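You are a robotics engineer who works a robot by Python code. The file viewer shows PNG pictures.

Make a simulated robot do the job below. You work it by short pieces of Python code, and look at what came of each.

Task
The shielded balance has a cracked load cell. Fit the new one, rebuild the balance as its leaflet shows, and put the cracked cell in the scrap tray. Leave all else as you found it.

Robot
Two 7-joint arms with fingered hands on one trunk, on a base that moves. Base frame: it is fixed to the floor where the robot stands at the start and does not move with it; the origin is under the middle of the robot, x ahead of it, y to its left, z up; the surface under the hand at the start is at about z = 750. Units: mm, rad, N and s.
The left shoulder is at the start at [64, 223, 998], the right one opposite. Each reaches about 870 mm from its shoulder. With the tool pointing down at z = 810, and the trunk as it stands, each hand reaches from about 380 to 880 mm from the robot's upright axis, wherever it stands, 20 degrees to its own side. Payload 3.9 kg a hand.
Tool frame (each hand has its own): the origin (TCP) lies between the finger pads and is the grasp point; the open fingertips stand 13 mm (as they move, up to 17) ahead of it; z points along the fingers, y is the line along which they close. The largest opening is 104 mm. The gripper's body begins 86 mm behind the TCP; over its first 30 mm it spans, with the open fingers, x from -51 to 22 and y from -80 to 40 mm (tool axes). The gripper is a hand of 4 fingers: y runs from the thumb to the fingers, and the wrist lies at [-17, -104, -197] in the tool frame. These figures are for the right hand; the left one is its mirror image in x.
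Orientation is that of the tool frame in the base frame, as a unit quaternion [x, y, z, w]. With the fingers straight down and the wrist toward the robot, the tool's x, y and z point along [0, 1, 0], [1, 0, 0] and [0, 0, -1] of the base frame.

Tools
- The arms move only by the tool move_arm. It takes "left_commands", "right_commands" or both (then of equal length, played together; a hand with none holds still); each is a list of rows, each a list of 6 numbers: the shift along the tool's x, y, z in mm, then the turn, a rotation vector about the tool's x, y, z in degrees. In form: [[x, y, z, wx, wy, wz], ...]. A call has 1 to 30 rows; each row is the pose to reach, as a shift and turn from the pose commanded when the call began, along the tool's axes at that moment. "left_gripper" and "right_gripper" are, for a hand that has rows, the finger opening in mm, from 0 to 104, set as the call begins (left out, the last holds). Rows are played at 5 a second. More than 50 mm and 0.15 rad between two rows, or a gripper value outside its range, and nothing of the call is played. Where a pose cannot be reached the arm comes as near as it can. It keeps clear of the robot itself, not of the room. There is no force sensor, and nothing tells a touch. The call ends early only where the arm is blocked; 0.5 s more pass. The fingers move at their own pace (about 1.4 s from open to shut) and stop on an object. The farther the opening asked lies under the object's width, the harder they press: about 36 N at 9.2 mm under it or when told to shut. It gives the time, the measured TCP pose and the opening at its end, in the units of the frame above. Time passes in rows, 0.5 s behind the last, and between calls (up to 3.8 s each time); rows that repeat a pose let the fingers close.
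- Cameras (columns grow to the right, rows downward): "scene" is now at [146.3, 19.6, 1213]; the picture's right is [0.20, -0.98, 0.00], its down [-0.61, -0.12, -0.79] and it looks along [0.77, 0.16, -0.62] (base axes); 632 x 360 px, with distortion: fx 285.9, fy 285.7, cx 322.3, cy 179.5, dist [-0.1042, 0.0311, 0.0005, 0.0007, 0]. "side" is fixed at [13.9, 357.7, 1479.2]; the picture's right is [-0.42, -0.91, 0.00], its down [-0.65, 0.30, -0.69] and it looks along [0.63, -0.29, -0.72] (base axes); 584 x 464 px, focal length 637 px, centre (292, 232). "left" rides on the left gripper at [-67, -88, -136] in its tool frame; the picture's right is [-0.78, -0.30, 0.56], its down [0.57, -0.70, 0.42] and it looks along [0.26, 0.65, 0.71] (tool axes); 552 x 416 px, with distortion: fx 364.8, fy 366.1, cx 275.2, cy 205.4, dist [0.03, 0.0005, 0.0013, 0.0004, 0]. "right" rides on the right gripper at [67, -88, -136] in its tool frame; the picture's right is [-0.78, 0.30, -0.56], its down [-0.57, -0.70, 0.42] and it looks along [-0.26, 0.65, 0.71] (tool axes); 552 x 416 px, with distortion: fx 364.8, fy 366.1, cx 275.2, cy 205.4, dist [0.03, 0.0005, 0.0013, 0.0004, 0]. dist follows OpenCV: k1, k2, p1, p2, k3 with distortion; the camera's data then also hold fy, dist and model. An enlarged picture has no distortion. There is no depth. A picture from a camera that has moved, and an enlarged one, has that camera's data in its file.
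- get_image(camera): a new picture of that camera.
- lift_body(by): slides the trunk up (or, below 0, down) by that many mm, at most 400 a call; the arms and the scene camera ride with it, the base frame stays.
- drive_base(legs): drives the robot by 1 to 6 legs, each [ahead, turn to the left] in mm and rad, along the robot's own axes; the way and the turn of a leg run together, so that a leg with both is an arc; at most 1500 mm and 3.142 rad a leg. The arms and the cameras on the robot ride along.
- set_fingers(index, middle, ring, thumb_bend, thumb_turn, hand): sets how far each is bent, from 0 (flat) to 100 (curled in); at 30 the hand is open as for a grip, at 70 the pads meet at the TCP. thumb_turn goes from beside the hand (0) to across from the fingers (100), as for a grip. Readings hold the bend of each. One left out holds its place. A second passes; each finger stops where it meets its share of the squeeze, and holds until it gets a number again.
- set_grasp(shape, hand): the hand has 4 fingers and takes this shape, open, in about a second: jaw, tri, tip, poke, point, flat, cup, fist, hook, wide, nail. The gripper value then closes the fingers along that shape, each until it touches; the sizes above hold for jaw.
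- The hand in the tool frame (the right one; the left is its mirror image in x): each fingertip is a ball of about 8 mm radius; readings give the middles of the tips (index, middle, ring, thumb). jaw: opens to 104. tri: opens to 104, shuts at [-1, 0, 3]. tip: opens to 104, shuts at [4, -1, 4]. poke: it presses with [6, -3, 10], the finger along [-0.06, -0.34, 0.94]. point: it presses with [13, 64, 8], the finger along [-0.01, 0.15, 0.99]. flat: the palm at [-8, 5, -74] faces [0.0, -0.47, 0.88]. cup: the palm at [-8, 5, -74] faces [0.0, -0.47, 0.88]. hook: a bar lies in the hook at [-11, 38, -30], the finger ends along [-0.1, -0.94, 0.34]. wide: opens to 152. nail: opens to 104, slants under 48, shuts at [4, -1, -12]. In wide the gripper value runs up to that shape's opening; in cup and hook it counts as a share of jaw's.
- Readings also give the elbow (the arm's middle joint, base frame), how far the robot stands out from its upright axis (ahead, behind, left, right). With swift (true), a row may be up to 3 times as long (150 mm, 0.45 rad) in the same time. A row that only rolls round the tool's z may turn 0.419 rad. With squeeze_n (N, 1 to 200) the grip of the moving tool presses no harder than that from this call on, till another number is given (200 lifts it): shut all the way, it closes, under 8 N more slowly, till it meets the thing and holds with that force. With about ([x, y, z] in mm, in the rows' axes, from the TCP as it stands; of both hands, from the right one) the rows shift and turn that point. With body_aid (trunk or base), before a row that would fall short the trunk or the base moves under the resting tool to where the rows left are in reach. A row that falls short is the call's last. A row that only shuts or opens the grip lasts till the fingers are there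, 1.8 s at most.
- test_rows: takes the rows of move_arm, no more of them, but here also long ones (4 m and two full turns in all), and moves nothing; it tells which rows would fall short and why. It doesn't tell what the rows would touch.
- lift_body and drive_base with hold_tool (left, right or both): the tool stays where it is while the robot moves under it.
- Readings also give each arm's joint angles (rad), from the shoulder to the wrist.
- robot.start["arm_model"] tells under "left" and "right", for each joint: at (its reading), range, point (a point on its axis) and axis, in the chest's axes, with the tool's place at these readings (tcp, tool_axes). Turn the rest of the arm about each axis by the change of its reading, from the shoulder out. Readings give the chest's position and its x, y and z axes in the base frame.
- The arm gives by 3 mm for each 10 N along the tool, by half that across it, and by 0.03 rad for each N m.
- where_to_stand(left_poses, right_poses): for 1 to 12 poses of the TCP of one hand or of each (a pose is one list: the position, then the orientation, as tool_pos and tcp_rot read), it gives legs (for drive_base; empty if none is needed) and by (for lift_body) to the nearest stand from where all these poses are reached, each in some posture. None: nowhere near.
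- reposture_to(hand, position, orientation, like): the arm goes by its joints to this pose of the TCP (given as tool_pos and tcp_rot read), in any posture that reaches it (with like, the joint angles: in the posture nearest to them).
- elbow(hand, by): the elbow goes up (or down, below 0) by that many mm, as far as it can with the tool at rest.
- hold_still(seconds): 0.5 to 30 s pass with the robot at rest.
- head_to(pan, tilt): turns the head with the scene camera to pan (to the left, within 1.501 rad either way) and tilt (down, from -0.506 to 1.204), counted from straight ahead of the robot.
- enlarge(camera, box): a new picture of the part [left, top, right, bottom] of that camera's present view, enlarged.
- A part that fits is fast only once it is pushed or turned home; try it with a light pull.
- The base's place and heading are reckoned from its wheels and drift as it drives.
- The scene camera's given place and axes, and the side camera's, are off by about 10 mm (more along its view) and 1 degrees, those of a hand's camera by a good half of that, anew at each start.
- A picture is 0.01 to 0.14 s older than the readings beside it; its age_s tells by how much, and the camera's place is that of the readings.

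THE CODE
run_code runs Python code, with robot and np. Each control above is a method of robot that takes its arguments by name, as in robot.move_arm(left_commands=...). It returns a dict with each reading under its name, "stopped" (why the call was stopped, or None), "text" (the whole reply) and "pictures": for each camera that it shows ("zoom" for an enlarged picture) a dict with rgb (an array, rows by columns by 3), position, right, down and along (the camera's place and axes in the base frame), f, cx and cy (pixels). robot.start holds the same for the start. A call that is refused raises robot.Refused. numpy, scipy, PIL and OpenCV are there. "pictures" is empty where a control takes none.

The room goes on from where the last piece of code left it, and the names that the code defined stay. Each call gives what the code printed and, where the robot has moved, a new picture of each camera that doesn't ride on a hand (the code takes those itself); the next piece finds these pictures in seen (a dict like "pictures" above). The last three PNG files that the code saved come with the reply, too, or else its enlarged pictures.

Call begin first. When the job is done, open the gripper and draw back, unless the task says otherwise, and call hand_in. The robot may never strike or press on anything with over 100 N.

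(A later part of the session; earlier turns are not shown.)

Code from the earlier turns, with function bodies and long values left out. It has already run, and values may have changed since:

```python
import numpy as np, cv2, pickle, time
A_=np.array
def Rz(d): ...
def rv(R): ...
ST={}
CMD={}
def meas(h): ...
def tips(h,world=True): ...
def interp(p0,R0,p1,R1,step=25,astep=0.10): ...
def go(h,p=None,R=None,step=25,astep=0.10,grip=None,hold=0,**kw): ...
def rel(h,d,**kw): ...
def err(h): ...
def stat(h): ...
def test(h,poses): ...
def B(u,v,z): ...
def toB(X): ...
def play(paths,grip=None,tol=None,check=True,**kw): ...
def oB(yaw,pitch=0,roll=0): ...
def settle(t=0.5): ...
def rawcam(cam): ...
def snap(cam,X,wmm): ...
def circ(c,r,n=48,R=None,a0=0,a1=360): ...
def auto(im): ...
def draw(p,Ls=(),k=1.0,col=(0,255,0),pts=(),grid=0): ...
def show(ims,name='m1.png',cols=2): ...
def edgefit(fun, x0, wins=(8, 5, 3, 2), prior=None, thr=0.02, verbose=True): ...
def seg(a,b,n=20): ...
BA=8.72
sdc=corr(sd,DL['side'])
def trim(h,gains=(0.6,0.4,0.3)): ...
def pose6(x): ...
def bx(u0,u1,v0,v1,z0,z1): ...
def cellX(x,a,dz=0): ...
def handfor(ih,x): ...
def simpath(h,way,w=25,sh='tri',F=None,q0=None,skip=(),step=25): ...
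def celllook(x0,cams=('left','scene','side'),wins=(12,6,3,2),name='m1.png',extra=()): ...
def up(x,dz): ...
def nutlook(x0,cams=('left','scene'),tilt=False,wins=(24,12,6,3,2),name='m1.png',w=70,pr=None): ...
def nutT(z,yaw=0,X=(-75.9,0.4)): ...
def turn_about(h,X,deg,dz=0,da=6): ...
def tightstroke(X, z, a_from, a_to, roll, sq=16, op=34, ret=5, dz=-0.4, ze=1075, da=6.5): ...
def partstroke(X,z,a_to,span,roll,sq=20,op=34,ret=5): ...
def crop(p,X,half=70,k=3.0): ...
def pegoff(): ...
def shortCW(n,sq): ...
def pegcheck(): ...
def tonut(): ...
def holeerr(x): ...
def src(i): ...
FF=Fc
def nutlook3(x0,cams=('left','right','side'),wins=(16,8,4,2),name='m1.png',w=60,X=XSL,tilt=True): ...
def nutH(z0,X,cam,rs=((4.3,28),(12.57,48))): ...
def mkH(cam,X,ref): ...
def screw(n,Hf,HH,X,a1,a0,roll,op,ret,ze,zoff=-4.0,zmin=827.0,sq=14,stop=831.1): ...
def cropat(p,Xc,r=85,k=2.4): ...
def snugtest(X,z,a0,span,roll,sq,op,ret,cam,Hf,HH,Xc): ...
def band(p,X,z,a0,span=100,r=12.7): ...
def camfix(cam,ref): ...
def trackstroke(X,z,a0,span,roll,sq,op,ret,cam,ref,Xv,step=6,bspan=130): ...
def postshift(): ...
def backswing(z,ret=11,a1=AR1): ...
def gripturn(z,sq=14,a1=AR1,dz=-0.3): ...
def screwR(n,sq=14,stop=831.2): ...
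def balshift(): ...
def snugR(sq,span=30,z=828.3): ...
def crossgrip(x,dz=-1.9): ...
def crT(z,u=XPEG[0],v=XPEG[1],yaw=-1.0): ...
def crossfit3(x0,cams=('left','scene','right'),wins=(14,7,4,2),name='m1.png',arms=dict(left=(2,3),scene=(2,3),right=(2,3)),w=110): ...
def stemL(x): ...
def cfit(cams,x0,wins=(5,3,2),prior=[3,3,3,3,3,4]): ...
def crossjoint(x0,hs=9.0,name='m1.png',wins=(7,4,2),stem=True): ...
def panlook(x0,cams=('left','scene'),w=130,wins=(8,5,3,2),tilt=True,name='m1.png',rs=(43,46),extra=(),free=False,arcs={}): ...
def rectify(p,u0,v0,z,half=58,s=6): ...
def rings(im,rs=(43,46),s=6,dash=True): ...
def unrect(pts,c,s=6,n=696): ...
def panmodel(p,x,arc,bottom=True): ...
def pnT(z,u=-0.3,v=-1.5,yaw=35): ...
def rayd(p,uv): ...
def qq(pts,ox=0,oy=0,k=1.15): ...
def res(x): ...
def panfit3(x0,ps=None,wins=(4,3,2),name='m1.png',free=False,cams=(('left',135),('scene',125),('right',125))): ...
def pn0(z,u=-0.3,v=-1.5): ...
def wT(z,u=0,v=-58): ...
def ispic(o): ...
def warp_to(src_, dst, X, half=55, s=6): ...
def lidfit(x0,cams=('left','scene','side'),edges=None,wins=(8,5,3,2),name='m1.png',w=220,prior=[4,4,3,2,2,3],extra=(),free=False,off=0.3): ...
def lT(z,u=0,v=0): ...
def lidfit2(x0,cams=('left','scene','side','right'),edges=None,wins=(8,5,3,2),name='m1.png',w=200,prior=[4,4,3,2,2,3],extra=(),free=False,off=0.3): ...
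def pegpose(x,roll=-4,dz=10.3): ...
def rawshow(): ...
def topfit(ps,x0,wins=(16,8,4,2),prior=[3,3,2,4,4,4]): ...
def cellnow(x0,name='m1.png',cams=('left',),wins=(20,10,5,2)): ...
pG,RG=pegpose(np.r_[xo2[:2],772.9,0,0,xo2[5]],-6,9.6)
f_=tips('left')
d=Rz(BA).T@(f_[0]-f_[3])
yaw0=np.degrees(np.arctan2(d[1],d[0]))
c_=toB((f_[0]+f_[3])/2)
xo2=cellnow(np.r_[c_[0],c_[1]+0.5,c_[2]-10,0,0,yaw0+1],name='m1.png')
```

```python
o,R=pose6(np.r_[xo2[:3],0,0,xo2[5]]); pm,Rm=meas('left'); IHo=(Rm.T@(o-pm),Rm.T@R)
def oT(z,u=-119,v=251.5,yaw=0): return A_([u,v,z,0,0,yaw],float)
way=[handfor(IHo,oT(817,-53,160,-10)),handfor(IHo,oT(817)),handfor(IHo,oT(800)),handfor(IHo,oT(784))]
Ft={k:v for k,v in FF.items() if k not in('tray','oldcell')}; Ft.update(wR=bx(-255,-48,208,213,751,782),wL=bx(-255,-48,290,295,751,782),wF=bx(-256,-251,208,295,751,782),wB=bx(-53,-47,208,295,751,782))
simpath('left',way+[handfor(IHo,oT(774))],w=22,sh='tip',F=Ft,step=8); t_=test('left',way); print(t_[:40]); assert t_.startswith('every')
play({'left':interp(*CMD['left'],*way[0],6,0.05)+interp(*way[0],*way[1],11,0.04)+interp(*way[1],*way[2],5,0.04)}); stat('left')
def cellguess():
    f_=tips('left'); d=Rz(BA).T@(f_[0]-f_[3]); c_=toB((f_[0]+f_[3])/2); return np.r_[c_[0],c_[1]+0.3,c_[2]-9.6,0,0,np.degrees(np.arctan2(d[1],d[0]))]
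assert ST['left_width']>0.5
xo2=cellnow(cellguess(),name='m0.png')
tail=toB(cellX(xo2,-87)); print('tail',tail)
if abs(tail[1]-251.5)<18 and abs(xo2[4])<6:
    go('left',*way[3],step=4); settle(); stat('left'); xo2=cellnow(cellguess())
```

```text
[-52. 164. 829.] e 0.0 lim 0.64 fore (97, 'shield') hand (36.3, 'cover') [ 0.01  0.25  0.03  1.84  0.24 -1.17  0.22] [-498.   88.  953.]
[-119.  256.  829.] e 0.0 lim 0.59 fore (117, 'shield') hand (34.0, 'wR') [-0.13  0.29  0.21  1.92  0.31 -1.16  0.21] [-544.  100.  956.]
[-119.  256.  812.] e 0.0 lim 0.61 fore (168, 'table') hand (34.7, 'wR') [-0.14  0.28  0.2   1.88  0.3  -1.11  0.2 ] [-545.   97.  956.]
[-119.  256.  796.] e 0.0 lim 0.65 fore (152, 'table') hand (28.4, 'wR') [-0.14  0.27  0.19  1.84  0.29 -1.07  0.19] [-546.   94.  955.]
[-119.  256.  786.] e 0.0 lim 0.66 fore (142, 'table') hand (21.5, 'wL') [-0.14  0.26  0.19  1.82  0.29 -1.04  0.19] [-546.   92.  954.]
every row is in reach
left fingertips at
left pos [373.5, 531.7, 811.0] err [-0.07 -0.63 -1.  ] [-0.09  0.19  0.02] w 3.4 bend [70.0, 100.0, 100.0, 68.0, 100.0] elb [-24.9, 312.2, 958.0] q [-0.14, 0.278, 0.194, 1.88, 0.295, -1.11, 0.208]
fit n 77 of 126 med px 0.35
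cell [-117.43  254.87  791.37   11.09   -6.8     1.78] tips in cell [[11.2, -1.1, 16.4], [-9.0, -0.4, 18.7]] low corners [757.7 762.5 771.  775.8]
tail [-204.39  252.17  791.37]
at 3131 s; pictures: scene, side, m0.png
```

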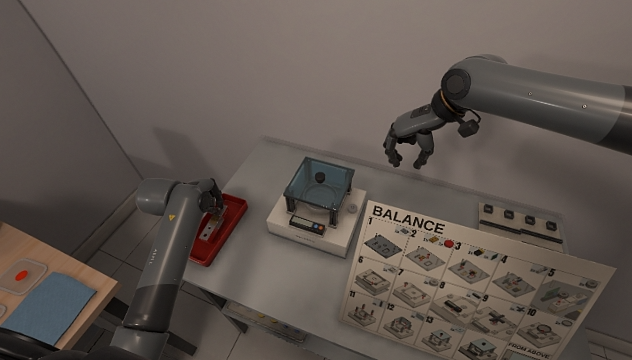

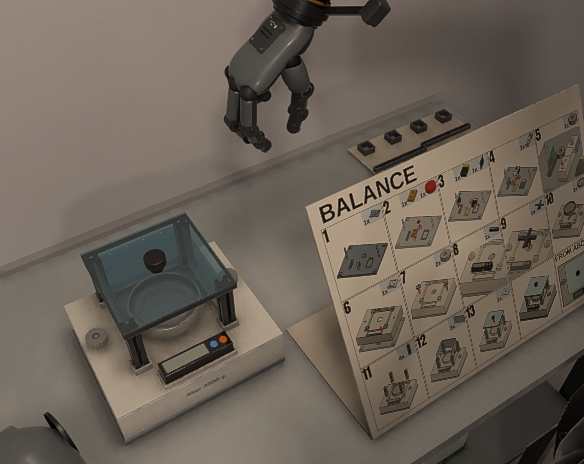

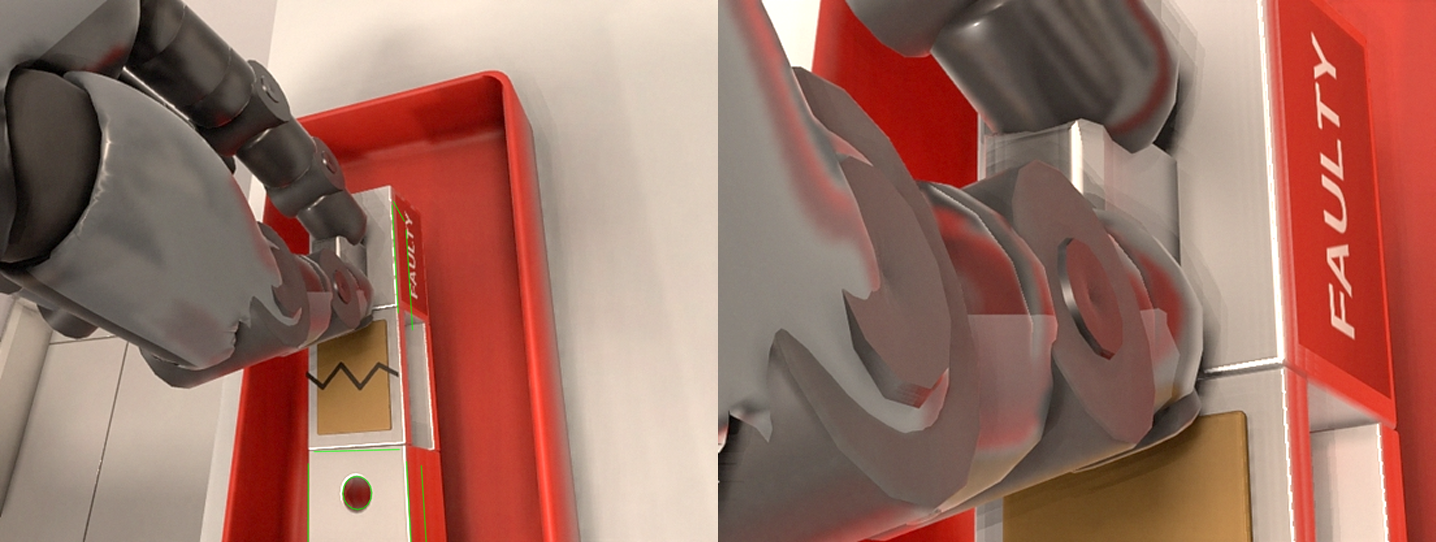

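```python
go('left',*handfor(IHo,oT(781)),step=3.5); settle(); stat('left'); print(np.round(cellguess(),1))
ims=[draw(snap('left',cellX(cellguess(),-35,-8),190),[],1.0),draw(snap('scene',B(-151,251,770),260),[],1.0)]
for k in range(4):
    rel('left',[0,0,-1.7]); settle(); print(np.round(cellguess(),1),err('left')[0],ST['left_width'],np.round(A_(ST['left_fingertips'])[[0,3]],1).tolist())
    if cellguess()[2]<775.2: break
show(ims+[draw(snap('left',cellX(cellguess(),-35,-8),190),[],1.0),draw(snap('scene',B(-151,251,770),260),[],1.0)],cols=2)
```

```text
left pos [372.8, 531.9, 790.9] err [-0.77 -0.43 -2.1 ] [-0.09  0.19  0.02] w 3.7 bend [70.0, 100.0, 100.0, 68.0, 100.0] elb [-24.5, 307.6, 956.4] q [-0.143, 0.269, 0.185, 1.831, 0.29, -1.059, 0.197]
[-119.   251.3  778.8    0.     0.     0.4]
[-117.9  252.2  779.4    0.     0.     1.8] [ 0.33  0.87 -0.3 ] 3.7 [[-7.6, 8.0, 3.6], [-0.1, -11.3, 1.3]]
[-118.7  251.7  777.5    0.     0.     1.8] [-0.37  0.27 -0.5 ] 3.7 [[-7.6, 8.0, 3.6], [-0.1, -11.3, 1.3]]
[-118.3  251.8  776.4    0.     0.     0.7] [-0.37  0.17  0.7 ] 3.8 [[-7.6, 8.0, 3.6], [0.1, -10.4, 2.4]]
[-118.5  252.1  776.8    0.     0.    -1.1] [-0.37  0.17  2.4 ] 3.8 [[-7.6, 8.0, 3.6], [0.7, -10.4, 1.6]]
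at 3137 s; pictures: scene, side, m1.png
```

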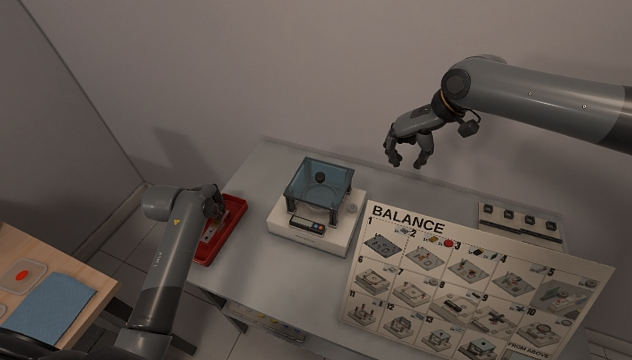

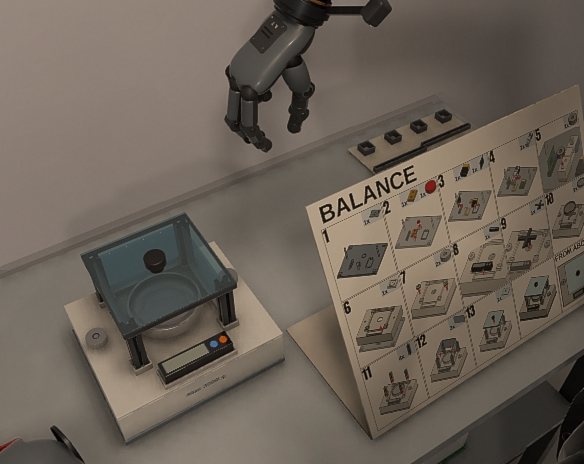

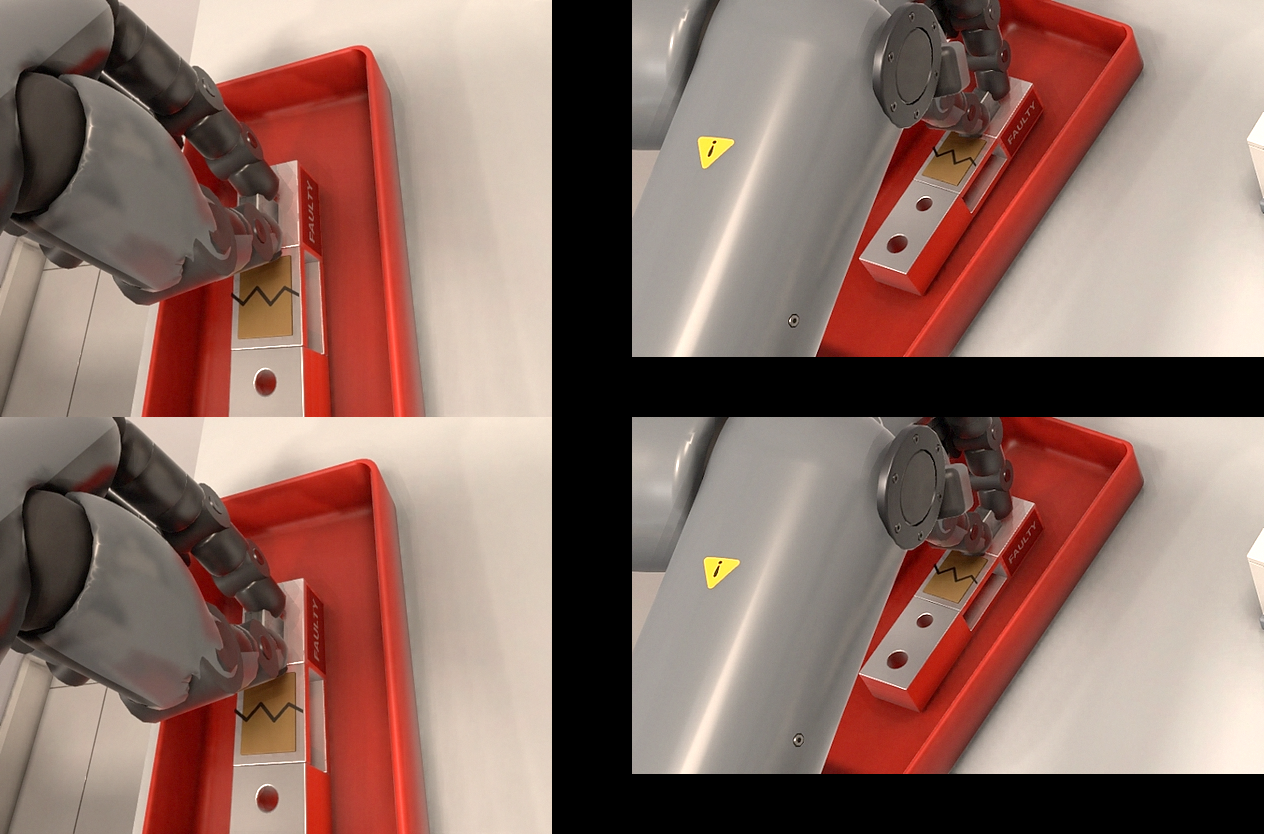

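```python
rel('left',[0,0,1.5]); go('left',grip=30,hold=3); settle(); rel('left',[0,0,20],step=5); rel('left',[0,0,110],step=18)
go('left',B(-170,330,990),oB(-10,0),step=18); settle(1); stat('left'); stat('right')
a=snap('scene',B(-90,120,790),520); b=snap('left',B(-151,251,770),280)
s0=robot.start['pictures']['side']['rgb']; s1=rawcam('side')['rgb']
show([auto(a['rgb']),auto(b['rgb']),auto(s0),auto(s1)],cols=2)
print(robot.start['pictures'].keys())
```

```text
left pos [313.6, 596.9, 988.2] err [ 2.16 -1.26 -1.8 ] [-0.4   0.09 -0.02] w 30.5 bend [59.0, 93.0, 95.0, 59.0, 100.0] elb [-29.9, 420.9, 1017.9] q [-0.058, 0.672, 0.562, 2.002, 1.023, -1.6, -0.354]
right pos [591.9, 115.4, 1000.6] err [3.94 0.91 0.6 ] [-0.27  0.26  0.17] w 28.3 bend [60.0, 60.0, 95.0, 59.0, 100.0] elb [423.1, -246.1, 1284.1] q [1.524, 0.885, -1.48, 1.595, 1.925, -0.923, -0.476]
dict_keys(['scene', 'right', 'left', 'side'])
at 3146 s; pictures: scene, side, m1.png
```

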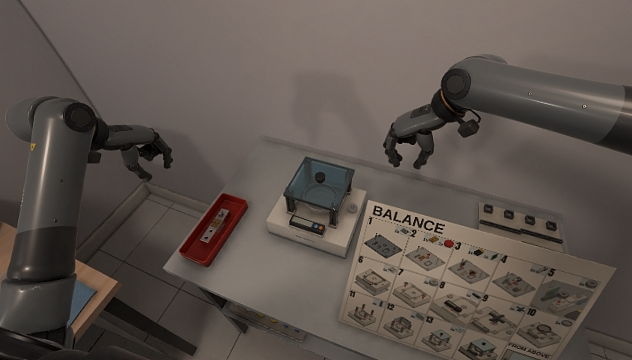

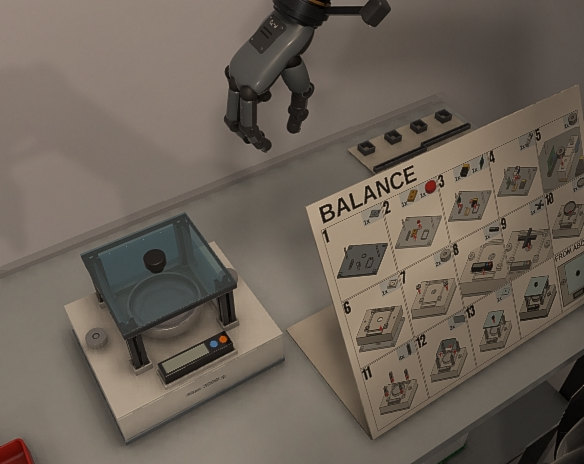

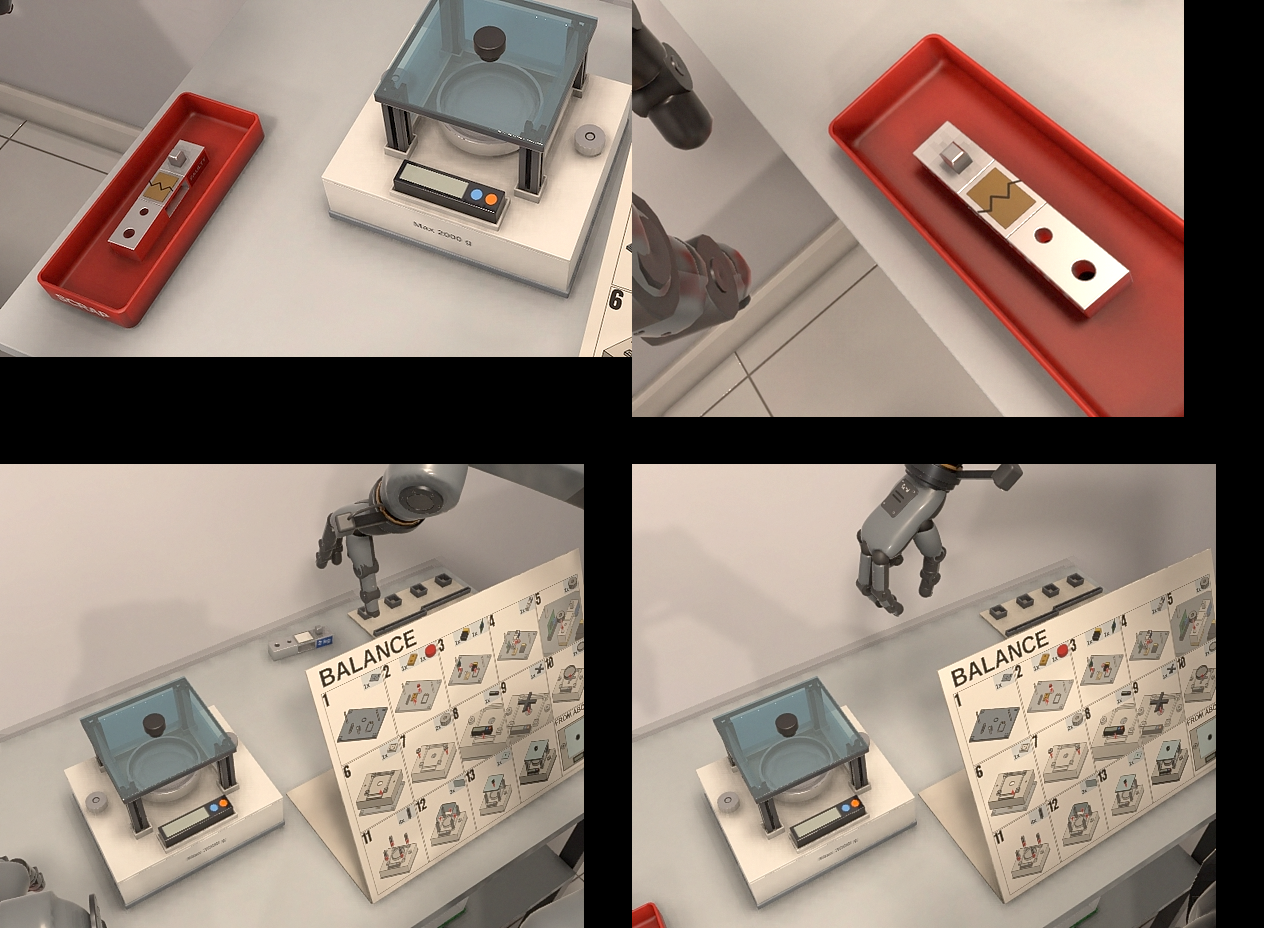

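```python
ims=[]
for bx_ in([350,200,500,300],[480,225,625,325],[335,270,490,360],[470,285,615,360]):
    r=robot.enlarge(camera='scene',box=bx_); ims.append(cv2.resize(auto(r['pictures']['zoom']['rgb']),None,fx=1.15,fy=1.15,interpolation=cv2.INTER_CUBIC))
show(ims,cols=2)
```

```text
at 3146 s; pictures: m1.png
```

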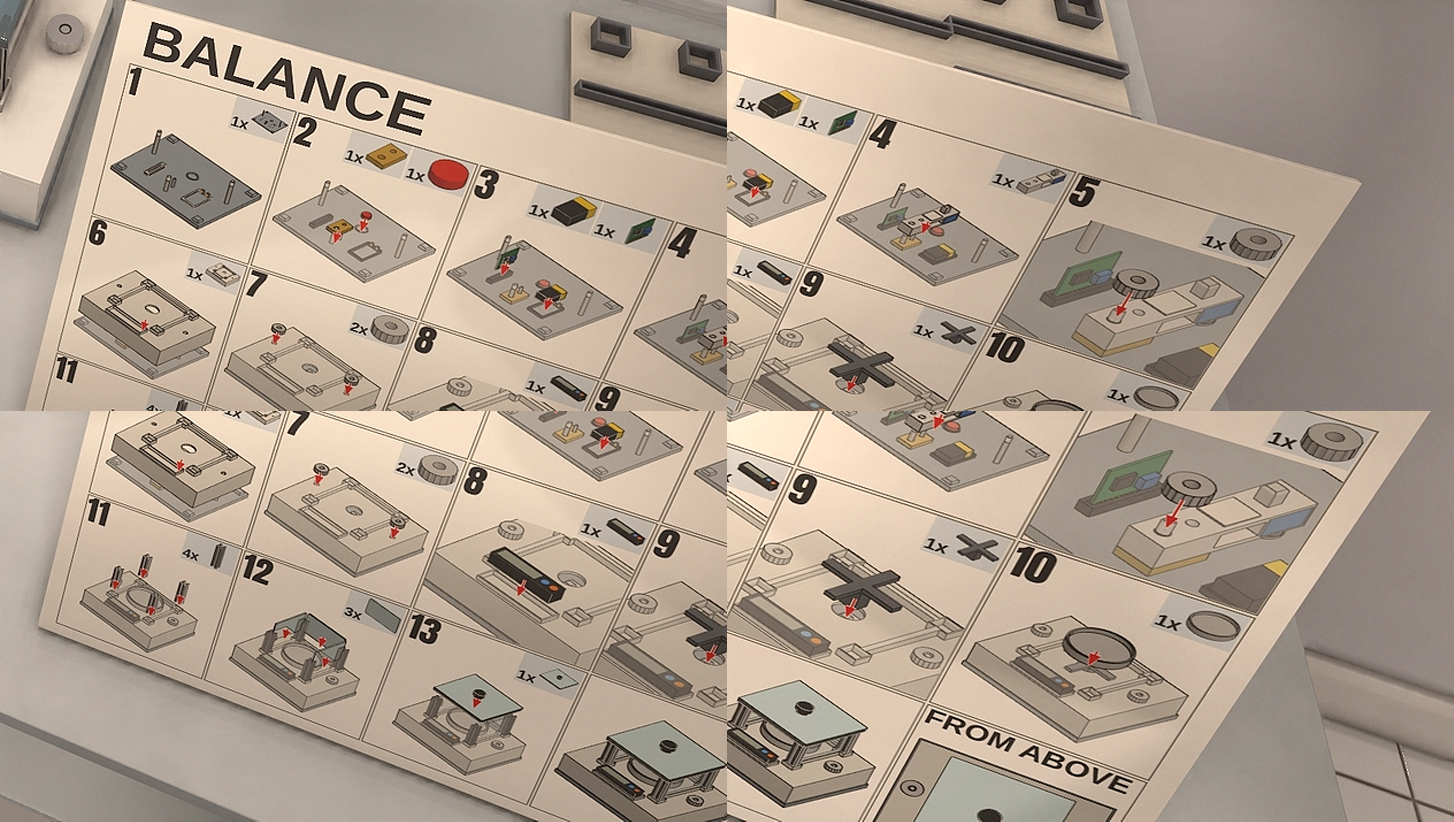

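```python
way=[(B(20,-260,1060),oB(85,-8))]; simpath('right',way,w=80,sh='tri',F=FF); t_=test('right',way); print(t_[:40])
if t_.startswith('every'): go('right',*way[0],step=15)
go('right',grip=80,hold=4); go('left',grip=80,hold=4); settle(3); stat('left'); stat('right')
Xc_=B(-10,0,845); new=snap('side',Xc_,330)
a_=warp_to(sdc,new,Xc_,140,2.3); b_=warp_to(new,new,Xc_,140,2.3)
show([a_,b_,auto(snap('scene',B(-90,120,790),520)['rgb'])],cols=2)
```

```text
[  20. -260. 1060.] e 0.0 lim 0.76 fore (164, 'wall') hand (113.4, 'leaf') [ 1.56  1.13 -1.42  1.75  2.02 -1.02 -0.54] [-220. -581. 1312.]
every row is in reach
right fingertips a
left pos [313.0, 596.9, 988.7] err [ 1.56 -1.26 -1.3 ] [-0.4   0.09 -0.02] w 84.2 bend [39.0, 93.0, 95.0, 38.0, 99.0] elb [-32.0, 420.4, 1017.7] q [-0.059, 0.67, 0.562, 2.002, 1.025, -1.599, -0.356]
right pos [587.7, 45.6, 1060.6] err [-0.99  1.81  0.6 ] [-0.15  0.02 -0.05] w 81.6 bend [39.0, 39.0, 95.0, 38.0, 99.0] elb [400.8, -310.1, 1313.4] q [1.557, 1.133, -1.417, 1.754, 2.018, -1.026, -0.532]
at 3155 s; pictures: scene, side, m1.png
```

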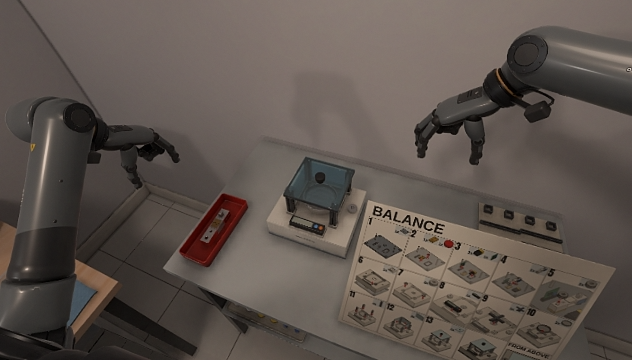

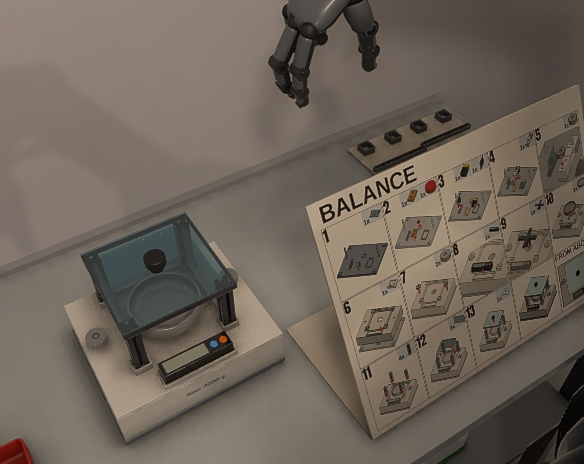

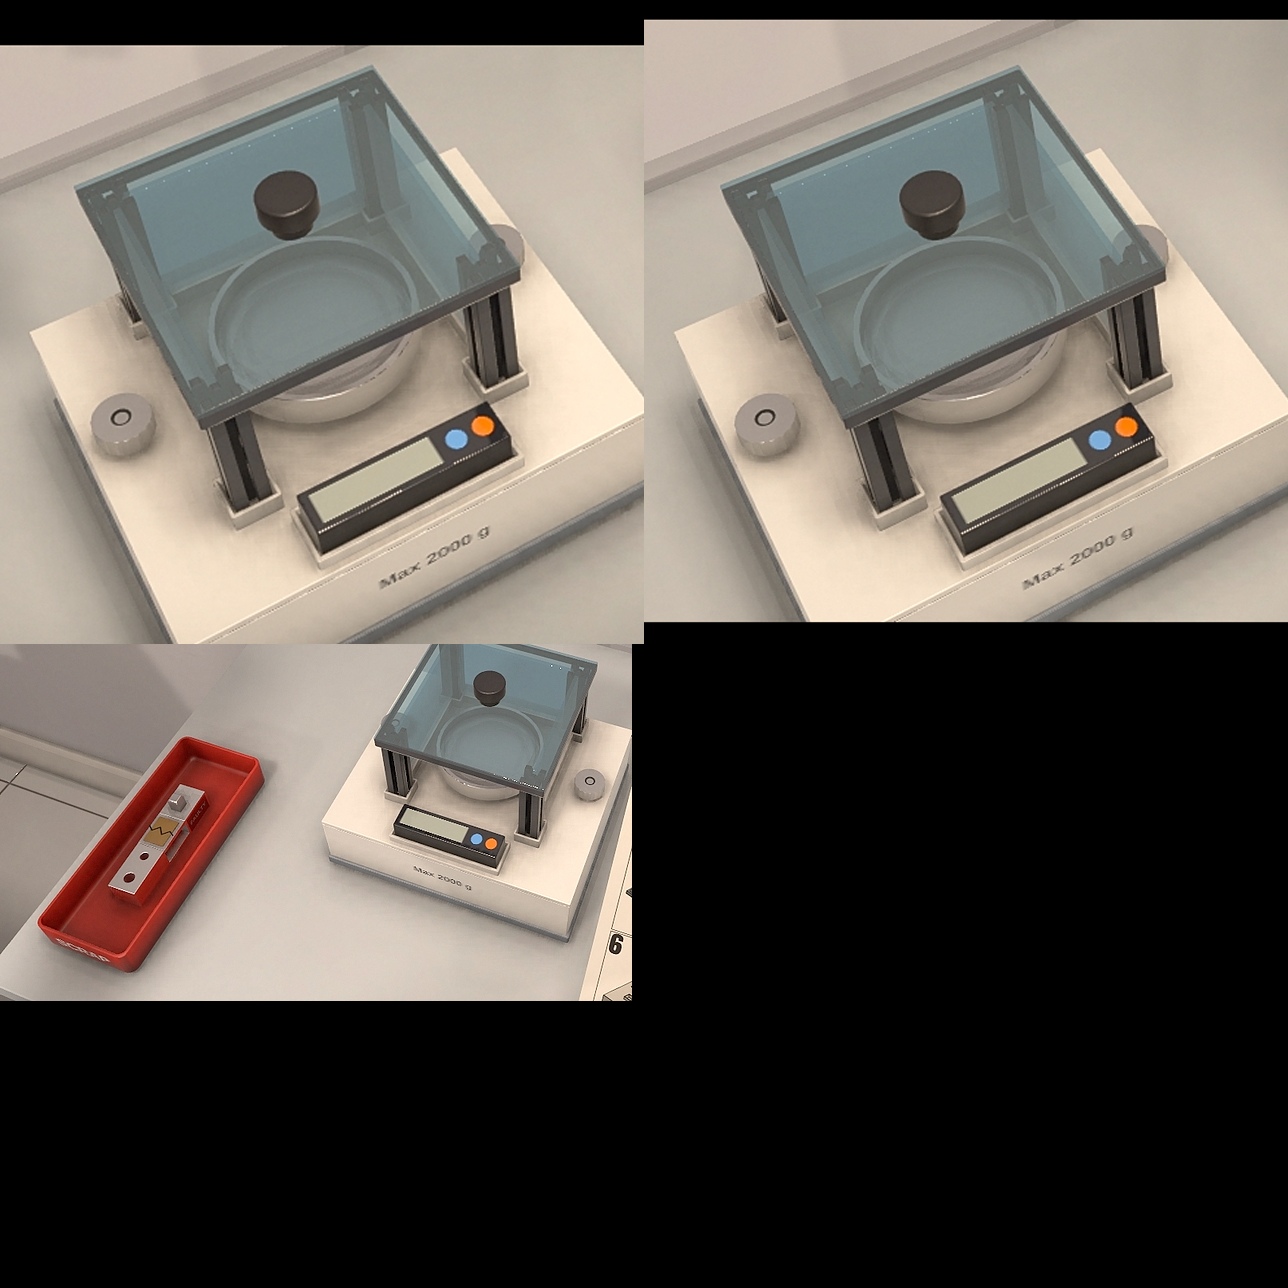

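Request:
hand_in()

```text
Handed in.
```

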